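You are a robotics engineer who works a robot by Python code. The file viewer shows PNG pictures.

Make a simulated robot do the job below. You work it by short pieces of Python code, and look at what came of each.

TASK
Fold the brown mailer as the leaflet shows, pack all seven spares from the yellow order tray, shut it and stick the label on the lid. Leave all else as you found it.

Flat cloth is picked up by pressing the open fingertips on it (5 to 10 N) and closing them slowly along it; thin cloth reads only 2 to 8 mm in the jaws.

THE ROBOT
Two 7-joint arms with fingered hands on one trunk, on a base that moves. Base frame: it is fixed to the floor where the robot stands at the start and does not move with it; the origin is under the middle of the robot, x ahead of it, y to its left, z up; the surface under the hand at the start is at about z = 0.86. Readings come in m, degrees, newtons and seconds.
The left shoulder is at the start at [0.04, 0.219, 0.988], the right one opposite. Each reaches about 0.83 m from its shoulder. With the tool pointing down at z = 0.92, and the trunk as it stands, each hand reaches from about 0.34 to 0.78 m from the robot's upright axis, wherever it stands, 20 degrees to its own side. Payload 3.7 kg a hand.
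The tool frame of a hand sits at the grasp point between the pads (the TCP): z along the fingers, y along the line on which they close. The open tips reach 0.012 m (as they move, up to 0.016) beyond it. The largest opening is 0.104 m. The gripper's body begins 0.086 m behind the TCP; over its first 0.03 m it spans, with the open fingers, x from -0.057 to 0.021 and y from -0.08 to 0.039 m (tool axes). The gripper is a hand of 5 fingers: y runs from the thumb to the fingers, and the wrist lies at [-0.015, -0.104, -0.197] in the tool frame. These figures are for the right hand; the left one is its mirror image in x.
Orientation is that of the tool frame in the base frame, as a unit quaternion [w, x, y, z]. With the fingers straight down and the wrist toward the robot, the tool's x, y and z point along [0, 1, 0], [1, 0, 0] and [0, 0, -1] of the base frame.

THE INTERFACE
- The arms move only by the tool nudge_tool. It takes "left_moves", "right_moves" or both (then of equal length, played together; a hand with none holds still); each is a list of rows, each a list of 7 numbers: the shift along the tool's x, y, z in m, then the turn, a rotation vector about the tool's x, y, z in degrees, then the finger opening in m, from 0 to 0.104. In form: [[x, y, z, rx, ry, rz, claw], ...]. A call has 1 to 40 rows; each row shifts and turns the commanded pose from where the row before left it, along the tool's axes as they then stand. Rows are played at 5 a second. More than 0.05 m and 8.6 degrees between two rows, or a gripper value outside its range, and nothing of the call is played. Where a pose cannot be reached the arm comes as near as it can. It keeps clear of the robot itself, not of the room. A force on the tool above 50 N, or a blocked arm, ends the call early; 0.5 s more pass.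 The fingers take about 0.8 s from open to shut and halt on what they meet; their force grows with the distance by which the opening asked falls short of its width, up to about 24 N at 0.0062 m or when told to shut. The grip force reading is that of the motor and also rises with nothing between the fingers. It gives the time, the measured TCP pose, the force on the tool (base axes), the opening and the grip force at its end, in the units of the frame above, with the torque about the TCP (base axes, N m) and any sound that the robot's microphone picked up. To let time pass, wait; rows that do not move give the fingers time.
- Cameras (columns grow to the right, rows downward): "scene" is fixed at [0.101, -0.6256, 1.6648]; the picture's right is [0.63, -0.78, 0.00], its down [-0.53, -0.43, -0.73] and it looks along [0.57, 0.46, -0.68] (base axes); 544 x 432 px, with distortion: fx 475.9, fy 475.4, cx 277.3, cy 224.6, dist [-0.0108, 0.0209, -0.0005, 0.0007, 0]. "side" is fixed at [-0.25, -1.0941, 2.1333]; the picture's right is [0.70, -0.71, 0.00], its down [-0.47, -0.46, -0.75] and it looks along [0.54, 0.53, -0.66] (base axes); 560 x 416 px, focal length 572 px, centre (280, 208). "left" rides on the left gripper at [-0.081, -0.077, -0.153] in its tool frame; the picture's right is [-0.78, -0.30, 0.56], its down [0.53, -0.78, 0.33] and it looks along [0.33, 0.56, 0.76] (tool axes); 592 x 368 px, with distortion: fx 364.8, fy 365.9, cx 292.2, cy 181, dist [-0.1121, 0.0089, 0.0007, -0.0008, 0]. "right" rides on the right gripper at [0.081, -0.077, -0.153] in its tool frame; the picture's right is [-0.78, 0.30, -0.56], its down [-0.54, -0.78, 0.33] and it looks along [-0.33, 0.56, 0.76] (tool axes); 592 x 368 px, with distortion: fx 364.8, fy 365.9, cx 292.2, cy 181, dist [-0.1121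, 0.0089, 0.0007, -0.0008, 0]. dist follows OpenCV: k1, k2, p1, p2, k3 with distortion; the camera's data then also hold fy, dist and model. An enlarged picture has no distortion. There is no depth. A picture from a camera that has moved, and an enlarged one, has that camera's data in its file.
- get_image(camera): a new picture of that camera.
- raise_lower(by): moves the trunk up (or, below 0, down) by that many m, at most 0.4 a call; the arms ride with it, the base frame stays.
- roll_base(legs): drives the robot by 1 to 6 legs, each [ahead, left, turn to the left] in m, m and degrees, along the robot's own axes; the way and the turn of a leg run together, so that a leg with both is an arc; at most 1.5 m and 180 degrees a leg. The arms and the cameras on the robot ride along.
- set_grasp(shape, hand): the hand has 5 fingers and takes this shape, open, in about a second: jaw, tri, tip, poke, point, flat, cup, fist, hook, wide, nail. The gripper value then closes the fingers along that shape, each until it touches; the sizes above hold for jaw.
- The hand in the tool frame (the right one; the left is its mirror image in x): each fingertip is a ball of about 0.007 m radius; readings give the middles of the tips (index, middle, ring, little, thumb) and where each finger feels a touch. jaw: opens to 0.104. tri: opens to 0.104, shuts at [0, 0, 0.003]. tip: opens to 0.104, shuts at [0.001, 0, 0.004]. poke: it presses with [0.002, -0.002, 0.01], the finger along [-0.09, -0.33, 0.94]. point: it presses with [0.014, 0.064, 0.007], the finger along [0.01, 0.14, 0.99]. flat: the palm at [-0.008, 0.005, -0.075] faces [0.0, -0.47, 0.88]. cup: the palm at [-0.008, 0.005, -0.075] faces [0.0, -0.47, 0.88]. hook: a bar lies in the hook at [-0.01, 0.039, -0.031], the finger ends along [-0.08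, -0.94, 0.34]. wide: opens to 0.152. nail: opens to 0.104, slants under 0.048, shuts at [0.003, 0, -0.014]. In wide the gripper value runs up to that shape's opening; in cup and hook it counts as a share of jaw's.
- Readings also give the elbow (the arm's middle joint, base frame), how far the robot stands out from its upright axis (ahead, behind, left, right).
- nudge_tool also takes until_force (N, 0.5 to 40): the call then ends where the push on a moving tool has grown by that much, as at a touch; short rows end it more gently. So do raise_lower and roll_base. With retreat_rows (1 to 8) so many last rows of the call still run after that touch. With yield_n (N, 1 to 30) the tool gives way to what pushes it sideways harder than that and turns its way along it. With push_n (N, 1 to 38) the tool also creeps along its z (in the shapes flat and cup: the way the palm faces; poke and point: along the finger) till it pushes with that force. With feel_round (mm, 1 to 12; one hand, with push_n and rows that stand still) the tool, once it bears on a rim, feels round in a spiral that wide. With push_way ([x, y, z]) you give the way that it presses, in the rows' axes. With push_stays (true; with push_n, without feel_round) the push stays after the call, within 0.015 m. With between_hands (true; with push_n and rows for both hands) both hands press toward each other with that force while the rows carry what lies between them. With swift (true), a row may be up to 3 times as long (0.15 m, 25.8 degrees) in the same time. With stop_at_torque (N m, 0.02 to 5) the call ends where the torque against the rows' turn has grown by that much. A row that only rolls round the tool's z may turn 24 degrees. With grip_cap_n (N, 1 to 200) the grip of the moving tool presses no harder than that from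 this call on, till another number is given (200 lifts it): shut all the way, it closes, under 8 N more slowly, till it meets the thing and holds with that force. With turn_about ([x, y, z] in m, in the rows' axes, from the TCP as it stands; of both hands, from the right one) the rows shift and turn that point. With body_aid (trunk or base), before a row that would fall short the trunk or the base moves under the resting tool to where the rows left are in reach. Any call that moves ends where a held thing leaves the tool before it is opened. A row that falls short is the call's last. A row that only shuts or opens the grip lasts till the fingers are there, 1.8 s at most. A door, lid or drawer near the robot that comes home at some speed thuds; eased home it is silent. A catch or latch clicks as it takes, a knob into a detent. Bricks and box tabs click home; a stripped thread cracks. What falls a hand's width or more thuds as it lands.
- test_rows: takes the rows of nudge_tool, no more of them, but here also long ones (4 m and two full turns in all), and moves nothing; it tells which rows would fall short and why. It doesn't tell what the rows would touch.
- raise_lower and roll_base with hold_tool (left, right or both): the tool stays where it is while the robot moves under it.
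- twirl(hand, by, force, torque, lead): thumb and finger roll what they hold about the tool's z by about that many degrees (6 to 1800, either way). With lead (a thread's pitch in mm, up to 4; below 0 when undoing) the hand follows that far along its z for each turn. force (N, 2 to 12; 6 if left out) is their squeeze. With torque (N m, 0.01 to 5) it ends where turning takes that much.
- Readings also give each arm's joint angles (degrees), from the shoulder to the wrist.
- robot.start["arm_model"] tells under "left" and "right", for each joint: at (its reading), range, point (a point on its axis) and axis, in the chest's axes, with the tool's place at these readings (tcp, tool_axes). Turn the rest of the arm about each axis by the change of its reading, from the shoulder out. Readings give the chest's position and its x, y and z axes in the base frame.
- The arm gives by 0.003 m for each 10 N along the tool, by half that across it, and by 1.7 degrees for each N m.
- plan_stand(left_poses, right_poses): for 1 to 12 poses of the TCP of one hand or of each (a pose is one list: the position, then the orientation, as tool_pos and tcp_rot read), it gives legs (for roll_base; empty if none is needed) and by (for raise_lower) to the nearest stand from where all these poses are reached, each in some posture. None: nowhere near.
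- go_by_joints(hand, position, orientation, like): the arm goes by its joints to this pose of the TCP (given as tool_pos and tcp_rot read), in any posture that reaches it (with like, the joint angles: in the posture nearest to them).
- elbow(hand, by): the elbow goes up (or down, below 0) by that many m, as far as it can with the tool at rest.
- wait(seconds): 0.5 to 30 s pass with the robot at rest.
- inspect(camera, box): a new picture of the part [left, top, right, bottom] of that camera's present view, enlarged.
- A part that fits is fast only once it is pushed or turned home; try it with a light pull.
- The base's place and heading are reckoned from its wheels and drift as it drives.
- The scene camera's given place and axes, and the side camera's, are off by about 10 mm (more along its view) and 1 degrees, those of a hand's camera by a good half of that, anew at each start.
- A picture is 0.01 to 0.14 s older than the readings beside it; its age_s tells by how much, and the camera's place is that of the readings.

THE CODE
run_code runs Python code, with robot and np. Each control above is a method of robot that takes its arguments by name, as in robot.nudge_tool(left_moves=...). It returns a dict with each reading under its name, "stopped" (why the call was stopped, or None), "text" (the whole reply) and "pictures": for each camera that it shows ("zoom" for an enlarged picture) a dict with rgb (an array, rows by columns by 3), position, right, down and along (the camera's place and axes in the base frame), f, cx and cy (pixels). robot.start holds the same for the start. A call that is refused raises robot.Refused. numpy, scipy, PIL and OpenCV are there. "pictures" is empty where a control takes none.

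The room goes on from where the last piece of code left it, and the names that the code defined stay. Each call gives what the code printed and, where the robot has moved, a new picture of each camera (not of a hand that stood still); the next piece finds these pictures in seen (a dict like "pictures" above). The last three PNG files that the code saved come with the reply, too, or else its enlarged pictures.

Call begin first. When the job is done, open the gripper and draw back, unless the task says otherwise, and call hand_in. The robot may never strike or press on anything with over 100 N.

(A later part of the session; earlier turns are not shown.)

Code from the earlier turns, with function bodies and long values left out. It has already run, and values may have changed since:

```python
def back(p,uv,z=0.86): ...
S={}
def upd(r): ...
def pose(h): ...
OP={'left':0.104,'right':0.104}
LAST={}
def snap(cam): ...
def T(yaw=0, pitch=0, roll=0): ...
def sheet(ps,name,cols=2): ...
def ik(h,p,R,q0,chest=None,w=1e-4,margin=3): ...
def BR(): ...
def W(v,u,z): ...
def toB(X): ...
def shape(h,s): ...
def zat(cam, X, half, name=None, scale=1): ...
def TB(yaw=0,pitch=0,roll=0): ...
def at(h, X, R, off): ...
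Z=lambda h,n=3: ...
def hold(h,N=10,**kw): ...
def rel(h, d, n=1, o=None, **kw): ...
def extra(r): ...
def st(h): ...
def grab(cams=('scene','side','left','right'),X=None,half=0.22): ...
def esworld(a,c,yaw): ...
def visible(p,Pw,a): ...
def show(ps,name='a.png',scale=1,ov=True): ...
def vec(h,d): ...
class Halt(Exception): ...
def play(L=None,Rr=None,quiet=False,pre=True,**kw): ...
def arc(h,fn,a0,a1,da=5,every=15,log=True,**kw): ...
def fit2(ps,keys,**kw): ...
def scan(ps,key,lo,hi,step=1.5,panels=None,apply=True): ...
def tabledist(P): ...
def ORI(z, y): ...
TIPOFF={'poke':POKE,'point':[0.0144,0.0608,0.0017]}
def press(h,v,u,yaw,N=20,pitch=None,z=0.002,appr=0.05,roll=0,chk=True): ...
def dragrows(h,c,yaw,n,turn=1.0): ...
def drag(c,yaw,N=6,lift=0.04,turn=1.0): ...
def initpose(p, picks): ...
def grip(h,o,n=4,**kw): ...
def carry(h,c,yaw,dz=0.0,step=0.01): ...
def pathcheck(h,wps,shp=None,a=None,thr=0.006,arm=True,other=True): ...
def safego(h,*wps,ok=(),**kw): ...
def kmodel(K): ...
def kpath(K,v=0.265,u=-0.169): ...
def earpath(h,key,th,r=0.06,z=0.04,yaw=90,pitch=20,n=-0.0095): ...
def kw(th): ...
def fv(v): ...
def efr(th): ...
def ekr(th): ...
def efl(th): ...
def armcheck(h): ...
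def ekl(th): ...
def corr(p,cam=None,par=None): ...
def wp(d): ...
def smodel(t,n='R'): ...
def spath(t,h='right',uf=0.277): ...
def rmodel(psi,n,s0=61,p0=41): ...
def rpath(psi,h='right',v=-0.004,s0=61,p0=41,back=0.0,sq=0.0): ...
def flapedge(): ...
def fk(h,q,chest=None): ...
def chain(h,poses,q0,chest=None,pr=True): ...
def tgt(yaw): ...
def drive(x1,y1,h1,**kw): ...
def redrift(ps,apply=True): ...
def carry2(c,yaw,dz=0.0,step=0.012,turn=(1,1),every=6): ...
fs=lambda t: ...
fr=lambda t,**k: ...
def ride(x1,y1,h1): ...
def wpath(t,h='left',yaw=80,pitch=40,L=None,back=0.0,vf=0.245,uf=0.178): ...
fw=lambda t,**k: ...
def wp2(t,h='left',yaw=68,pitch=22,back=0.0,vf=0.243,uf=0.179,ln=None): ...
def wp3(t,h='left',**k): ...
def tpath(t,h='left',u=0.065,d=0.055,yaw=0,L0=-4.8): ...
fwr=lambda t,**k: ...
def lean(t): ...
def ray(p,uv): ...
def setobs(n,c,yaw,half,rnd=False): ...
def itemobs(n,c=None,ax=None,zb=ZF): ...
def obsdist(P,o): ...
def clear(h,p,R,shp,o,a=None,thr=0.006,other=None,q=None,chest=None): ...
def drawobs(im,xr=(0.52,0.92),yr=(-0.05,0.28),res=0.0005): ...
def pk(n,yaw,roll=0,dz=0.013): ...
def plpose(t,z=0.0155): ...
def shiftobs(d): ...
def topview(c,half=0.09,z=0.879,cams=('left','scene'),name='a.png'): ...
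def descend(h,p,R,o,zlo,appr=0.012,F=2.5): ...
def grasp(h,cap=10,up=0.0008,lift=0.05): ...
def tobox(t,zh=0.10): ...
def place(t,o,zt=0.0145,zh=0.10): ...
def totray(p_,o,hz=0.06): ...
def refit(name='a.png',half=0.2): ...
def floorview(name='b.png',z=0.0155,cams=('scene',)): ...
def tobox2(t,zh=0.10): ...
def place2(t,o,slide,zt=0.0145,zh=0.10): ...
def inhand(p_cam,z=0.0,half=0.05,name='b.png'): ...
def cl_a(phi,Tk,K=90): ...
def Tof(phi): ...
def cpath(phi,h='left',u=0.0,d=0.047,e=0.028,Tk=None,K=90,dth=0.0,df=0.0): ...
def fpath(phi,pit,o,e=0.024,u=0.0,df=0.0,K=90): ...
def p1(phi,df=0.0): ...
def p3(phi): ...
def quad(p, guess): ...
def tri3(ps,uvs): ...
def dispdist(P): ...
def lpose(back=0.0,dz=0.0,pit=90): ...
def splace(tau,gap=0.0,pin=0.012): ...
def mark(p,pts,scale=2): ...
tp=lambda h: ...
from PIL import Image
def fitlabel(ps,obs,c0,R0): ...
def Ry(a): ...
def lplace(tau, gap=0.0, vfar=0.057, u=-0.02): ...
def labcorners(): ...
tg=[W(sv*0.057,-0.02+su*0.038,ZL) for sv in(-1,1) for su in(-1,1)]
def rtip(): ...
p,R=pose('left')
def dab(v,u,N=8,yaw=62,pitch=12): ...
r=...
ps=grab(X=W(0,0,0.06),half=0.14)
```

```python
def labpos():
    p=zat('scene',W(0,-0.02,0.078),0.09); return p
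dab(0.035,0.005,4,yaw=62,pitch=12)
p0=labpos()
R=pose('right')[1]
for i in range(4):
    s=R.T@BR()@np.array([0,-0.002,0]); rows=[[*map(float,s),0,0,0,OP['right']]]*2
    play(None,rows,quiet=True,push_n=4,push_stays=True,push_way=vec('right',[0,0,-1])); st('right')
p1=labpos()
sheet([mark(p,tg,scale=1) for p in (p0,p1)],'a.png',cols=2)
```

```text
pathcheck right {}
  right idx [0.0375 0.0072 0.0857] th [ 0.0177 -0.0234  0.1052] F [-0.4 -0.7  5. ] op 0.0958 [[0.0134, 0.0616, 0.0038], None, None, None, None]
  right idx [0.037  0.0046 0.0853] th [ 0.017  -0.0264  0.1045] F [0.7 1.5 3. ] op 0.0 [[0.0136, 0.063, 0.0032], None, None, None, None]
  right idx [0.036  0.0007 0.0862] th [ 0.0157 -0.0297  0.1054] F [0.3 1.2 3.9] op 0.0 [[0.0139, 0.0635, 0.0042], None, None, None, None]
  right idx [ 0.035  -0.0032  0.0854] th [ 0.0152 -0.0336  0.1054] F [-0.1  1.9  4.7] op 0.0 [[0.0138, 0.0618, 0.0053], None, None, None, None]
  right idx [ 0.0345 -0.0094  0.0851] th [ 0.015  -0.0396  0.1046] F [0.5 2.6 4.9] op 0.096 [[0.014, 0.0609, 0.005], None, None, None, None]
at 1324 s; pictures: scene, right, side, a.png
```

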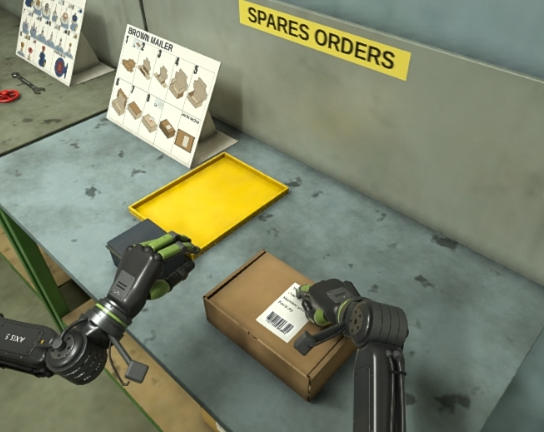

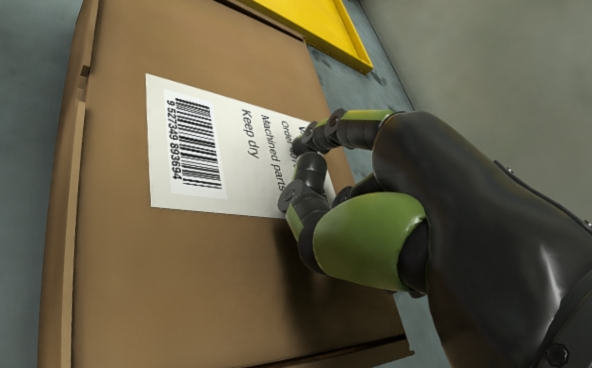

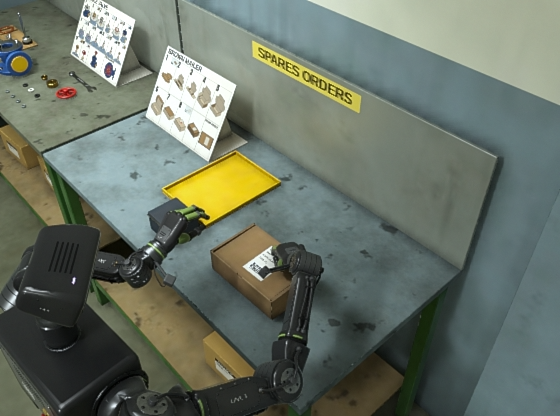

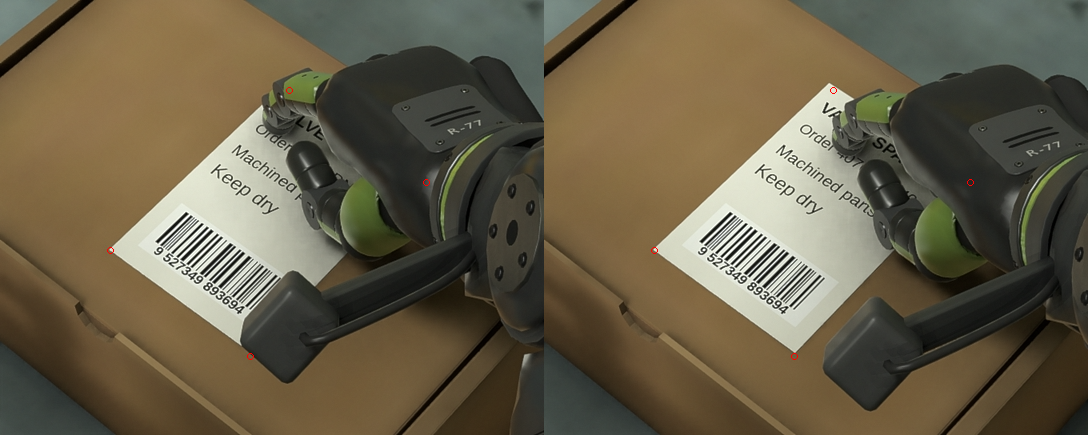

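```python
for v,u in [(0.035,-0.018),(0.0,-0.018),(-0.03,-0.018)]:
    dab(v,u,12)
    play(None,Z('right',8),quiet=True,push_n=12,push_stays=True,push_way=vec('right',[0,0,-1])); st('right')
    if rtip()[2]<0.077: print('lid low'); break
rel('right',[0,0,0.035],5); print(rtip())
ps=grab(X=W(0,0,0.06),half=0.14)
sheet([mark(p,tg,scale=1) for p in ps],'a.png',cols=2)
```

```text
pathcheck right {}
  right idx [ 0.0385 -0.0158  0.0851] th [ 0.0177 -0.0486  0.1021] F [-2.  -2.9  9.4] op 0.0001 [[0.0135, 0.0651, 0.0021], None, None, None, None]
  right idx [ 0.0364 -0.0175  0.0843] th [ 0.0167 -0.048   0.1038] F [ 0.4 -1.8 13.1] op 0.0001 [[0.014, 0.0627, 0.0041], None, None, None, None]
pathcheck right {}
  right idx [ 0.0012 -0.0149  0.0836] th [-0.019  -0.0461  0.1037] F [-2.5 -4.1 10.5] op 0.0 [[0.0144, 0.0632, 0.0037], None, None, None, None]
  right idx [ 0.0012 -0.0155  0.0842] th [-0.0187 -0.0473  0.1036] F [-1.  -2.8 12.4] op 0.0 [[0.0138, 0.0625, 0.0029], None, None, None, None]
pathcheck right {}
  right idx [-0.0282 -0.0127  0.0827] th [-0.0491 -0.0447  0.1015] F [-1.5 -1.7  8.3] op 0.0 [[0.0139, 0.0637, 0.0037], None, None, None, None]
  right idx [-0.0284 -0.0146  0.0825] th [-0.0483 -0.045   0.1023] F [ 0.9 -1.2 11.3] op 0.0959 [[0.0138, 0.0638, 0.0036], None, None, None, None]
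  right p [ 0.4768 -0.369   0.9559] F [0.6 0.  0.1] M [-0.02  0.    0.  ] op 0.0 gf 0.1 q [ 60.  19. -45.  85.  66. -71. -14.]
[-0.0297 -0.0141  0.106 ]
at 1345 s; pictures: scene, right, side, a.png
```

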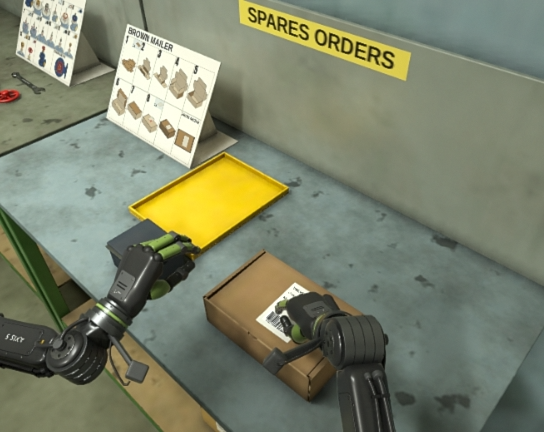

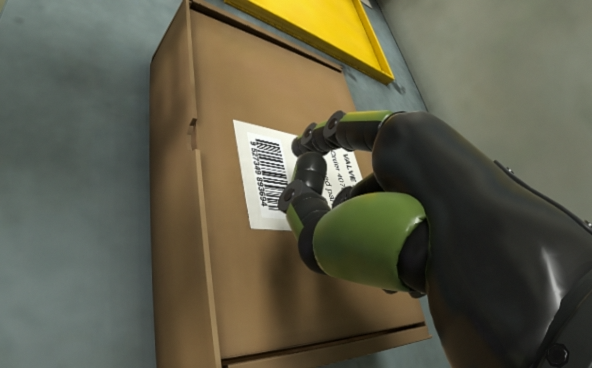

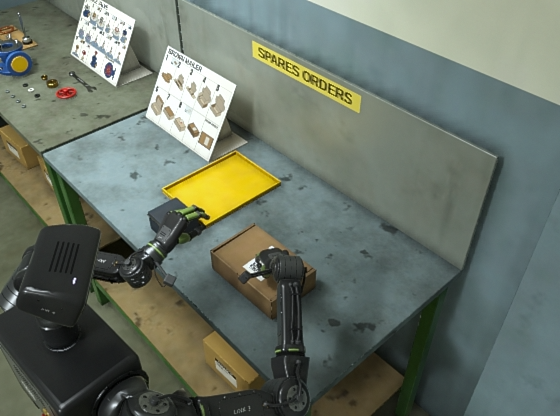

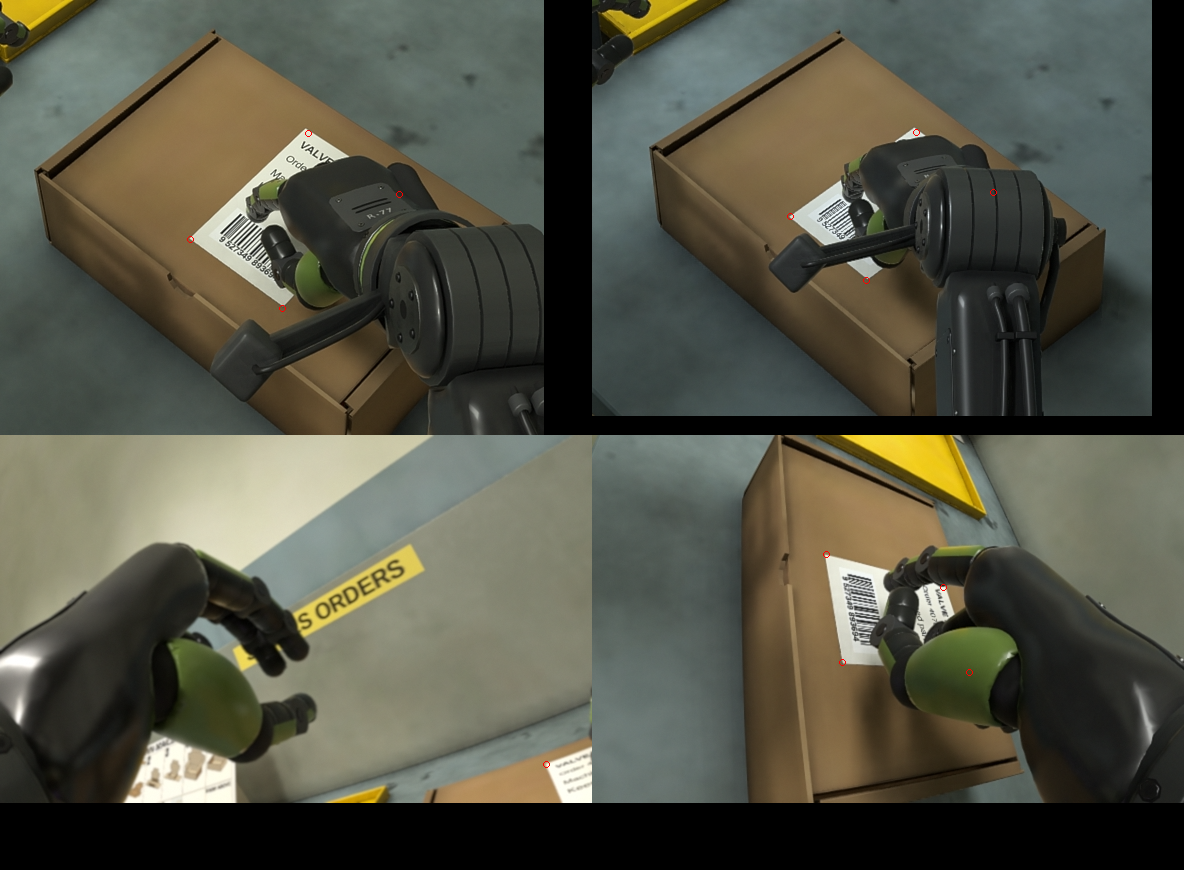

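```python
tip=np.array([0.0143,0.0615,0.0012])
t=at('right',W(0.04,-0.04,0.084),TB(62,27),tip); print(clear('right',*t,'point',0,None,0.02))
dab(0.04,-0.04,2.5,yaw=62,pitch=27)
p0=labpos()
R=pose('right')[1]
for i in range(4):
    s=R.T@BR()@np.array([0,-0.0015,0]); rows=[[*map(float,s),0,0,0,OP['right']]]*2+Z('right',3)
    r=play(None,rows,quiet=True,push_n=2.5,push_stays=True,push_way=vec('right',[0,0,-1])); print(rtip(),r.get('right_mean force'))
p1=labpos()
sheet([mark(p,tg,scale=1) for p in (p0,p1)],'a.png',cols=2)
```

```text
{'f0-L': 2.2, 'f1-L': 8.0, 'f2-L': 14.1, 'index-L': -2.4, 'thumb-L': 8.8, 'f0-KR': 9.0, 'f1-KR': 8.1, 'f2-KR': 13.7, 'f0-SR': 6.8, 'f1-SR': 3.0, 'f2-SR': 9.1, 'thumb-SR': 8.7, 'f0-PR': 1.9, 'f1-PR': 3.0, 'f2-PR': 9.1, 'thumb-PR': 8.3, 'f0-IR': 1.9, 'f1-IR': 4.8, 'f2-IR': 11.4, 'thumb-IR': 8.3, 'f0-WR': 2.2, 'f1-WR': 8.0, 'f2-WR': 14.1, 'thumb-WR': 10.4}
pathcheck right {}
  right idx [ 0.0397 -0.0387  0.087 ] th [ 0.018  -0.0738  0.0971] F [-0.1 -1.   2.6] op 0.0959 [None, None, None, None, [0.0159, 0.0045, -0.02]]
[ 0.0398 -0.0413  0.0877] [0.27, 1.04, 3.13]
[ 0.0399 -0.0437  0.0868] [0.25, 1.44, 2.84]
[ 0.0391 -0.0494  0.0871] [-0.08, 1.34, 1.98]
[ 0.0397 -0.0523  0.0879] [0.09, 0.88, 2.33]
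at 1356 s; pictures: scene, right, side, a.png
```

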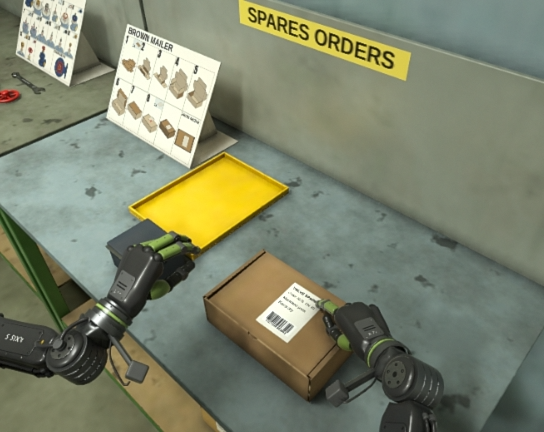

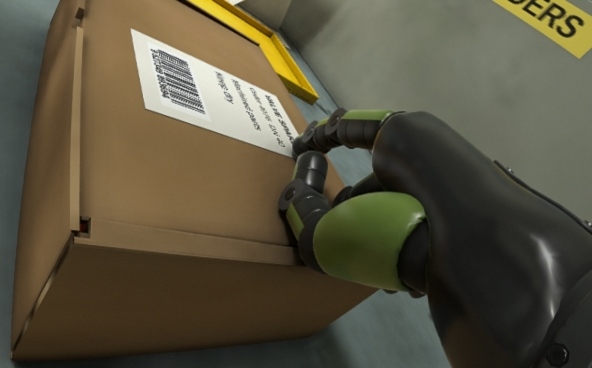

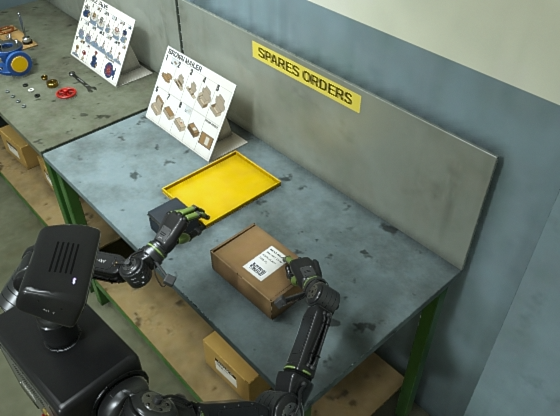

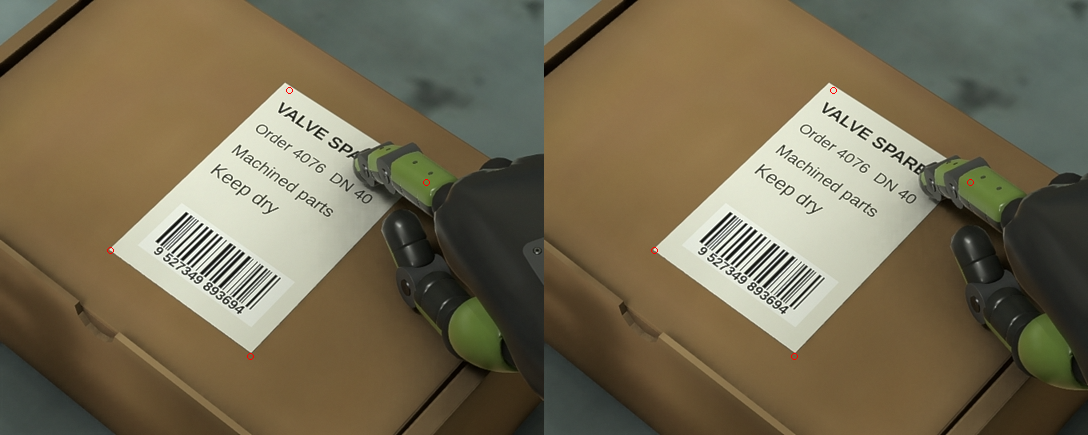

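```python
rel('right',[0,0,0.06],5)
for shp,tp,ps_ in (('poke',TIPOFF['poke'],(45,55,62,70)),):
    for pt in ps_:
        for yw,v,u in ((10,-0.035,-0.035),(40,-0.035,-0.035)):
            t=at('right',W(v,u,0.084),TB(yw,pt),tp); q,e=ik('right',*t,S['right_joint angles'])
            print(shp,pt,yw,q.round(),round(e*1000),clear('right',*t,shp,0,None,0.012,('left',*pose('left'),'tri',0.017),q))
```

```text
right p [ 0.545  -0.4075  0.9785] F [-0.2  0.8 -0.2] M [-0.01 -0.01  0.01] op 0.0959 gf 0.0 q [ 57.  19. -35.  72.  78. -59. -36.]
poke 45 10 [ 13. -19. -24. 103. -33. -42.  16.] 0 {'thumb-F': 1.5, 'index-L': 1.6, 'thumb-L': 5.8, 'thumb-T': 5.8, 'hands cam/cam': 39.0}
poke 45 40 [ 23.  -0. -20. 102.  30. -43. -18.] 0 {'thumb-F': -0.4, 'index-L': 1.6, 'thumb-L': 3.9, 'thumb-T': 3.9, 'hands cam/cam': 85.0}
poke 55 10 [  8. -20. -22. 101. -42. -25.  23.] 0 {'thumb-F': -6.5, 'index-L': 2.1, 'thumb-L': -2.3, 'thumb-T': -2.3, 'hands cam/cam': 62.0}
poke 55 40 [ 18.  -1. -18. 100.  43. -30. -33.] 0 {'thumb-F': -10.9, 'index-L': 2.1, 'thumb-L': -5.9, 'thumb-T': -5.9, 'hands cam/cam': 104.0}
poke 62 10 [  6. -20. -21.  98. -60. -15.  40.] 0 {'thumb-F': -8.5, 'index-L': 2.4, 'thumb-L': -7.9, 'thumb-T': -7.9, 'hands cam/cam': 82.0}
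poke 62 40 [ 18.   4. -23.  97.  59. -17. -44.] 0 {'thumb-F': -12.3, 'index-L': 2.4, 'thumb-L': -10.8, 'thumb-T': -11.6, 'hands cam/cam': 120.0}
poke 70 10 [ 41.  15. -74.  93. -66. -64.  97.] 0 {'f0-F': 10.0, 'f1-F': 6.7, 'f2-F': 4.6, 'thumb-F': -10.3, 'f0-L': 11.3, 'f1-L': 9.9, 'f2-L': 7.9, 'index-L': 2.7, 'thumb-L': -9.0, 'f1-T': 10.5, 'f2-T': 8.3, 'thumb-T': -10.3, 'hands cam/cam': 107.0}
poke 70 40 [ 13.  -7. -12.  92.  93. -25. -89.] 0 {'palm-F': 5.9, 'thumb-F': -11.5, 'f0-L': 11.1, 'f1-L': 9.4, 'f2-L': 7.2, 'index-L': 2.7, 'thumb-L': -8.9, 'thumb-T': -10.6, 'palm-FR': 6.6, 'palm-SR': 2.9, 'f2-PR': 10.7, 'palm-PR': 3.7, 'f2-IR': 10.7, 'palm-IR': 8.6, 'f2-WR': 10.1, 'arm-table': -1.1, 'wrist-table': 0.2, 'hands cam/cam': 139.0}
at 1357 s; pictures: scene, right, side
```

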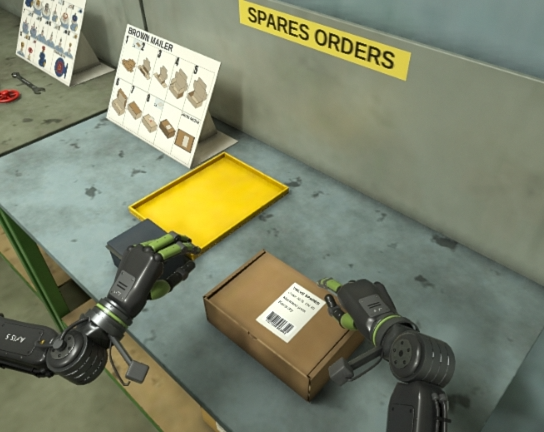

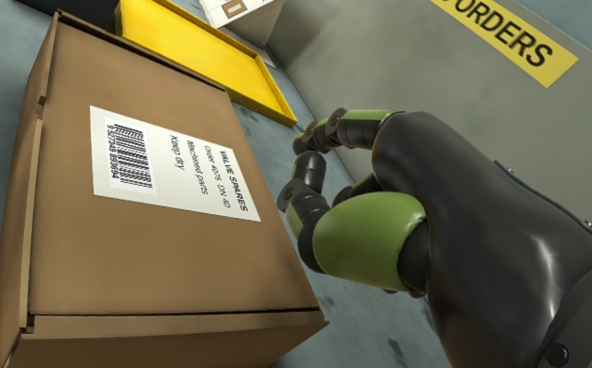

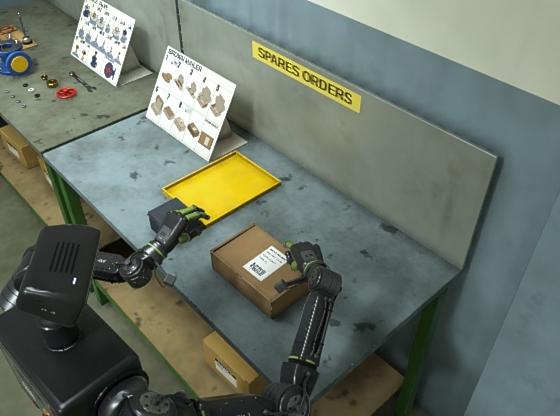

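```python
rel('right',[0,0,0.06],3,quiet=True)
shape('right','jaw'); print(OP,S['right_fingertips'])
tipm=np.array(S['right_fingertips'][1])
for pt in (15,25,35):
    for yw,v,u in ((15,-0.03,-0.025),(30,-0.03,-0.025)):
        t=at('right',W(v,u,0.084),TB(yw,pt),tipm); q,e=ik('right',*t,S['right_joint angles'])
        print(pt,yw,q.round(),round(e*1000),clear('right',*t,'jaw',0.104,None,0.015,('left',*pose('left'),'tri',0.017),q))
```

```text
right jaw 0.0941 [[0.0057, 0.0584, 0.0033], [-0.011, 0.0489, 0.0032], [-0.0271, 0.0544, 0.0019], [-0.0432, 0.0476, -0.0137], [0.0012, -0.0539, 0.0025]]
{'left': 0.016, 'right': 0.0941} [[0.0057, 0.0584, 0.0033], [-0.011, 0.0489, 0.0032], [-0.0271, 0.0544, 0.0019], [-0.0432, 0.0476, -0.0137], [0.0012, -0.0539, 0.0025]]
15 15 [ 44.   2. -46. 102.   3. -88.  38.] 0 {'f0-L': 2.7, 'f1-L': 5.6, 'index-L': 2.8, 'hands cam/cam': 14.0}
15 30 [ 43.   8. -41. 104.  18. -80.  23.] 0 {'f0-L': 2.8, 'f1-L': 5.5, 'index-L': 3.0, 'hands cam/cam': 21.0}
25 15 [ 33.  -0. -43. 106. -11. -77.  33.] 0 {'f0-L': 4.4, 'f1-L': 7.1, 'index-L': 4.5, 'hands cam/cam': 5.0}
25 30 [ 31.   4. -35. 108.   9. -69.  16.] 0 {'f0-L': 4.4, 'f1-L': 7.0, 'index-L': 4.6, 'hands cam/cam': 22.0}
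35 15 [ 19.  -7. -35. 107. -23. -60.  24.] 0 {'f0-L': 5.9, 'f1-L': 8.3, 'index-L': 6.0, 'hands cam/cam': 22.0}
35 30 [ 19.  -4. -26. 109.   4. -55.   1.] 0 {'f0-L': 6.0, 'f1-L': 8.3, 'index-L': 6.1, 'hands cam/cam': 41.0}
at 1360 s; pictures: scene, right, side
```

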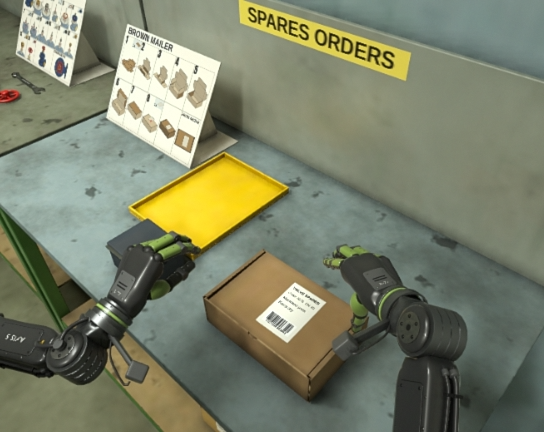

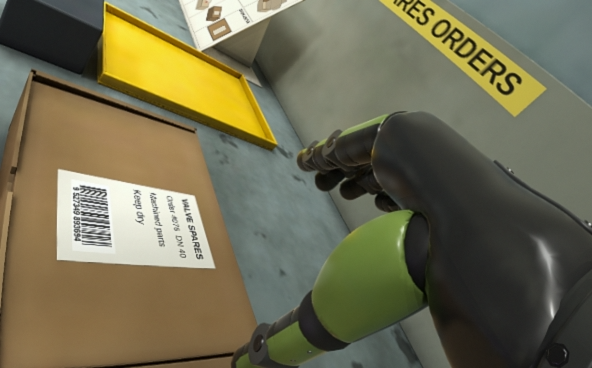

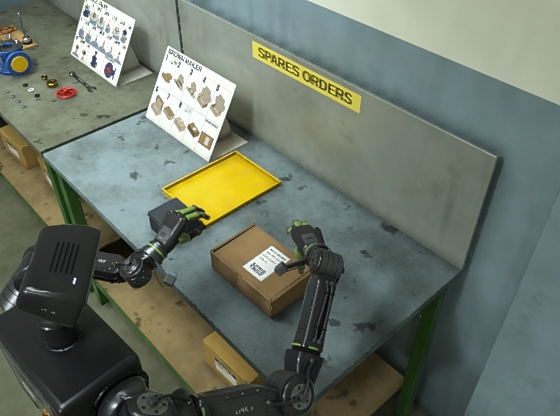

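```python
safego('left',(np.array([0.42,-0.02,1.13]),T(5,55)),step=0.025)
grip('right',0.104,3)
tipm=np.array(S['right_fingertips'][1]); print(tipm)
t=at('right',W(-0.022,-0.018,0.10),TB(22,30),tipm)
safego('right',(t[0]+[0,0,0.085],t[1]),t,step=0.02)
rel('right',[0,0,-0.022],10,until_force=1.5); hold('right',2.5,quiet=True,push_way=vec('right',[0,0,-1])); st('right')
p0=labpos()
R=pose('right')[1]
for i in range(3):
    s=R.T@BR()@np.array([-0.0015,0,0]); rows=[[*map(float,s),0,0,0,OP['right']]]*2+Z('right',3)
    r=play(None,rows,quiet=True,push_n=2.5,push_stays=True,push_way=vec('right',[0,0,-1])); print(rtip(),r.get('right_mean force'))
st('right')
p1=labpos()
sheet([mark(p,tg,scale=1) for p in (p0,p1)],'a.png',cols=2)
```

```text
pathcheck left {}
  left p [ 0.4207 -0.0171  1.1295] F [ 0.  -0.3  0.1] M [ 0.04  0.01 -0.04] op 0.0172 gf 0.0 q [ 41.  89. -39. 136.  -1. -52.  89.]
  right idx [ 0.0454 -0.0579  0.2034] th [ 0.0009 -0.1536  0.1515] F [ 0.6 -0.2 -0.2] op 0.103 
[-0.0109  0.0584  0.0031]
pathcheck right {}
  right p [ 0.4503 -0.3184  0.9306] F [ 0.3 -0.2  0.5] M [-0.01  0.02  0.01] op 0.103 gf 0.1 q [ 42.  13. -55. 108.  -2. -69.  46.]
touch: stopped in row 9 (right h
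  right p [ 0.4491 -0.321   0.9182] F [-0.9  0.1  1.6] M [ 0.01 -0.06  0.  ] op 0.1036 gf 0.1 q [ 40.  14. -55. 108.  -3. -67.  47.]
  right idx [-0.0292 -0.0033  0.0843] th [-0.1221 -0.0472  0.0262] F [-1.2  0.6  3.6] op 0.1041 [[0.0045, 0.0566, 0.008], [-0.0104, 0.0564, 0.0086], None, None, None]
[-0.0306 -0.0037  0.0836] [1.14, 0.35, 2.56]
[-0.0356 -0.0029  0.0839] [1.54, -0.19, 3.06]
[-0.041  -0.0027  0.0832] [1.19, -0.27, 2.84]
  right idx [-0.041  -0.0027  0.0832] th [-0.1323 -0.0457  0.0264] F [ 1.4 -0.5  1.8] op 0.1026 [[0.006, 0.0548, 0.0075], [-0.0117, 0.057, 0.0088], None, None, None]
at 1373 s; pictures: scene, right, left, side, a.png
```

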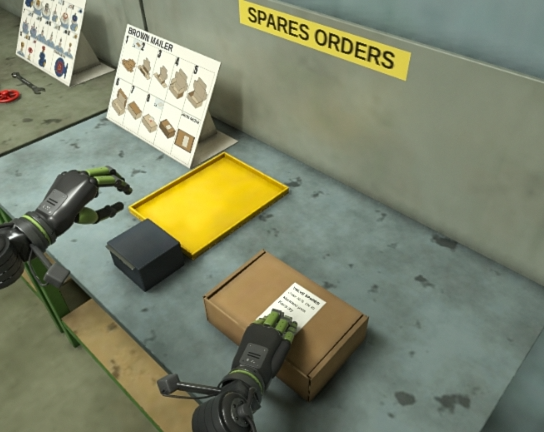

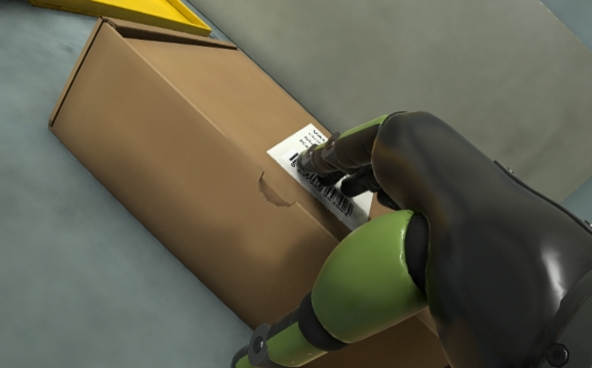

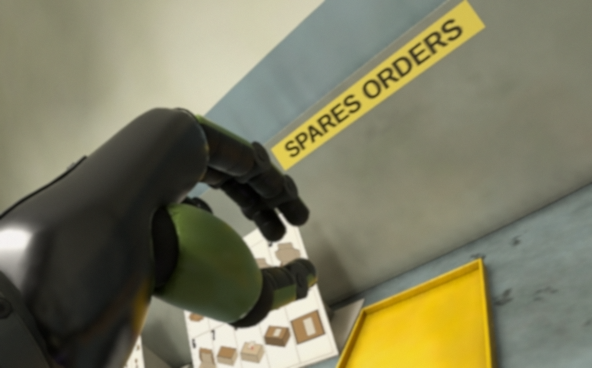

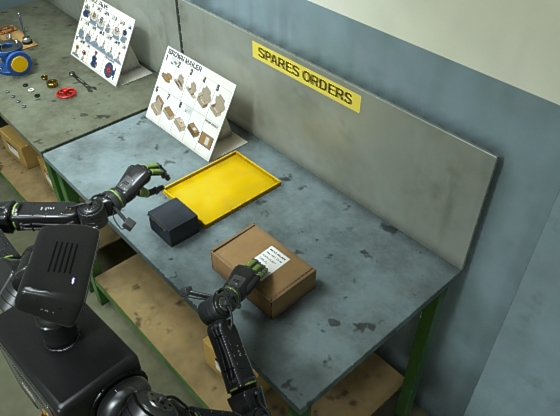

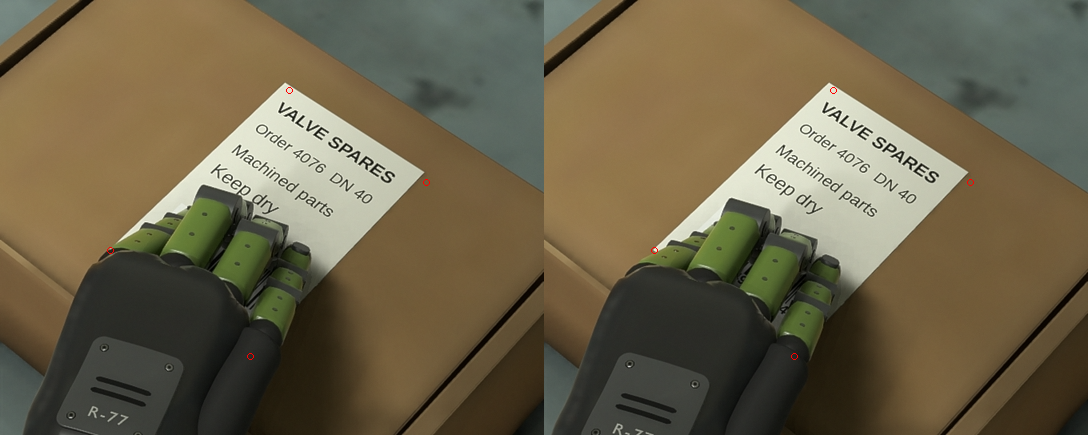

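```python
rel('right',[0,0,0.02],4,quiet=True)
p,R=pose('right')
safego('right',(p+BR()@[-0.01,0,0.09],R),(np.array([0.40,-0.56,1.12]),T(20,35)),step=0.025)
shape('left','jaw'); grip('left',0.09,3)
r=upd(robot.wait(seconds=5)); extra(r)
floorview('a.png',z=0.0775,cams=('scene','side'))
p_s=zat('scene',W(0,0,0.04),0.15); p_d=zat('side',W(0,0,0.04),0.15)
sheet([Image.fromarray(p_s['rgb']),Image.fromarray(p_d['rgb'])],'b.png',cols=2)
a0=robot.start['pictures']['scene']['rgb']; a1=snap('scene')['rgb']
sheet([Image.fromarray(a0),Image.fromarray(a1),Image.fromarray(robot.start['pictures']['side']['rgb']),Image.fromarray(snap('side')['rgb'])],'c.png',cols=2)
g=[W(sv*0.057,-0.02+su*0.038,0.0775) for sv in(-1,1) for su in(-1,1)]
g=[g[0],g[1],g[3],g[2]]
pz=zat('scene',W(0,-0.02,0.078),0.09); Q=quad(pz,g)
print([toB(back(pz,q,0.86+0.0775)) for q in Q])
```

```text
pathcheck right {}
  right p [ 0.3999 -0.5595  1.1205] F [-0.6 -0.1 -0.1] M [ 0.01  0.01 -0.02] op 0.103 gf 0.0 q [ 44.  48. -15. 131.  48. -75.  29.]
left jaw 0.0969 [[-0.0065, 0.053, 0.005], [0.0112, 0.0554, 0.0044], [0.0277, 0.0527, 0.0018], [0.0434, 0.046, -0.0142], [-0.0002, -0.0568, 0.0022]]
  left idx [-0.0878  0.2698  0.3095] th [-0.148   0.2675  0.2251] F [ 0.8  1.  -0.5] op 0.0924 
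[array([-0.0547, -0.0564,  0.0775]), array([-0.0564,  0.0191,  0.0775]), array([0.0595, 0.0225, 0.0775]), array([ 0.0606, -0.0531,  0.0775])]
at 1387 s; pictures: scene, right, left, side, a.png, b.png, c.png
```

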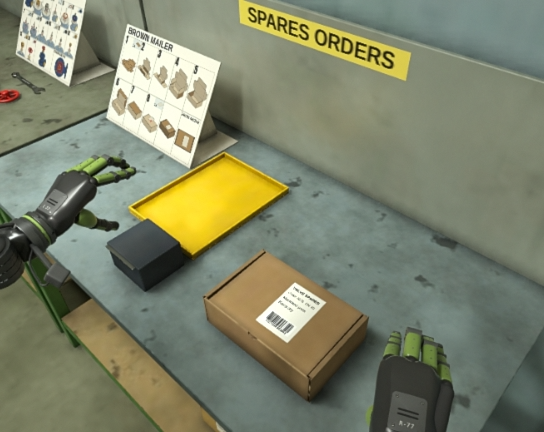

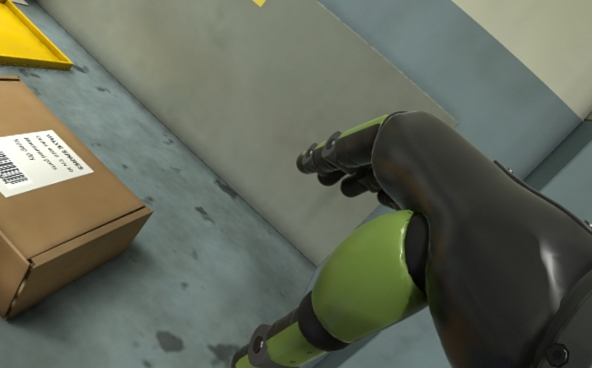

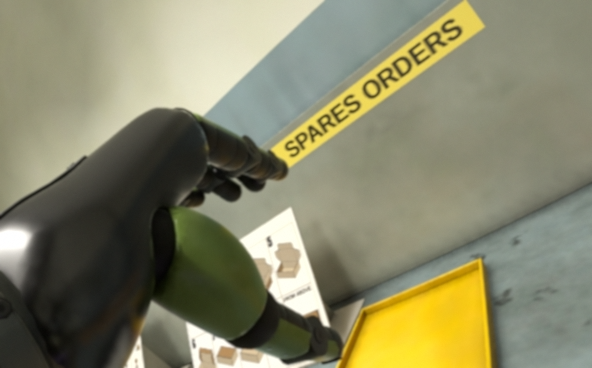

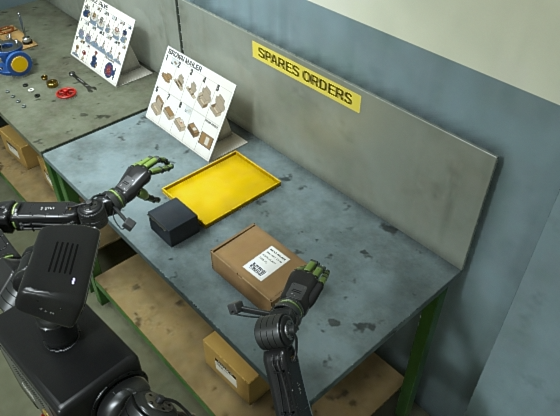

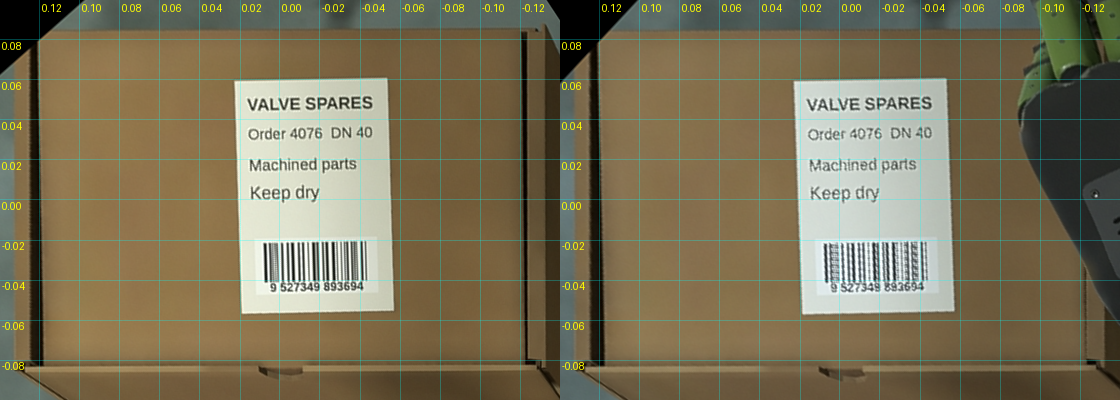

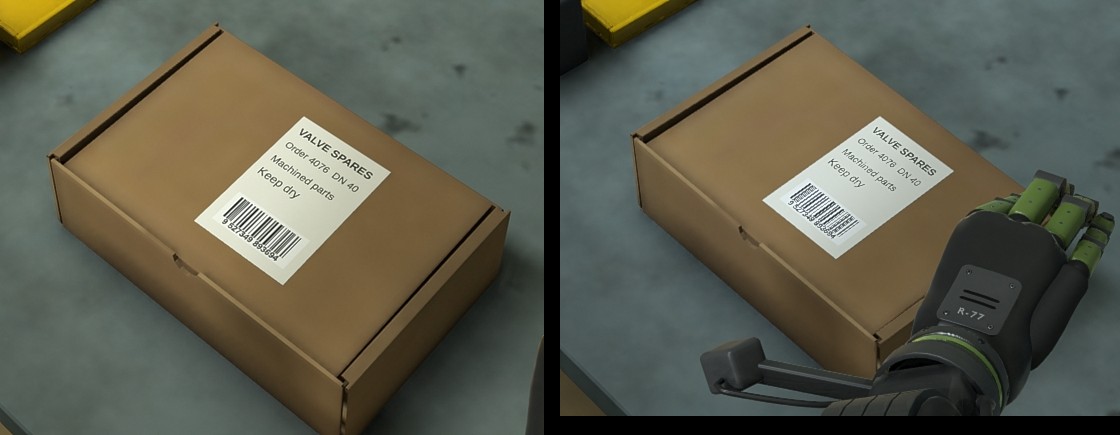

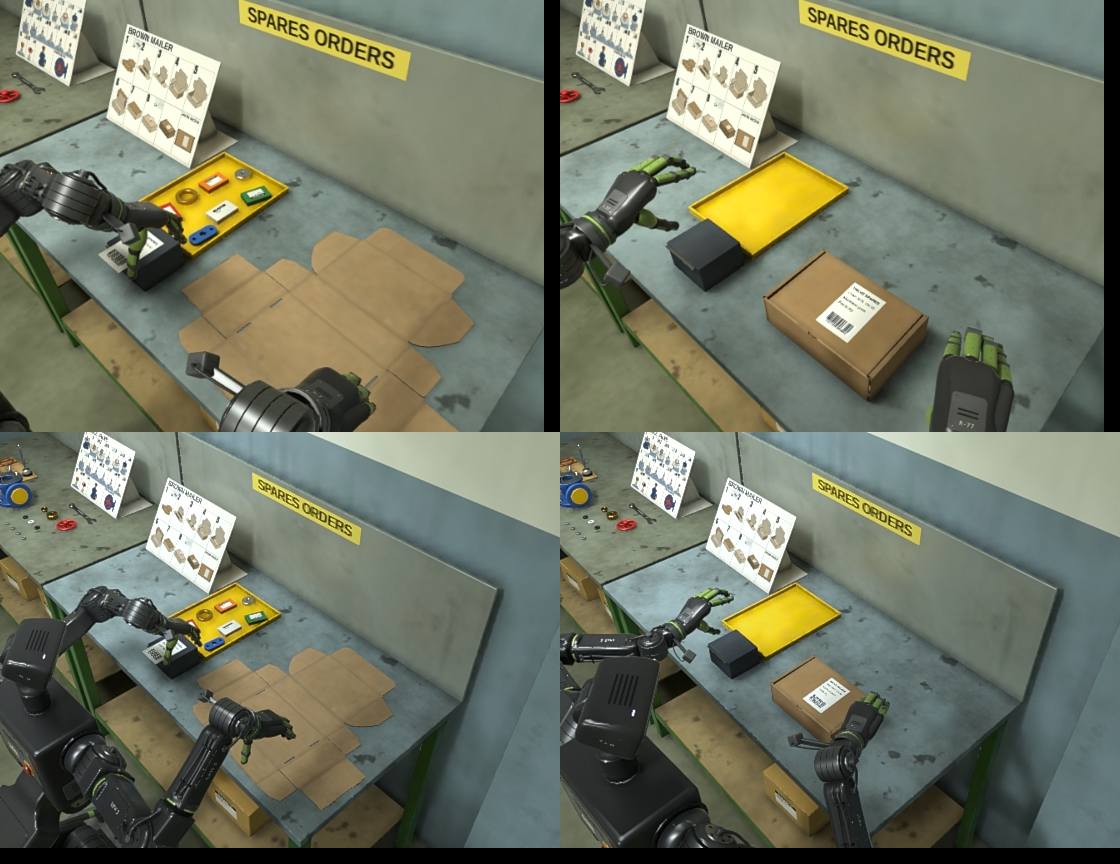

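Request:
hand_in()

```text
Handed in.
```

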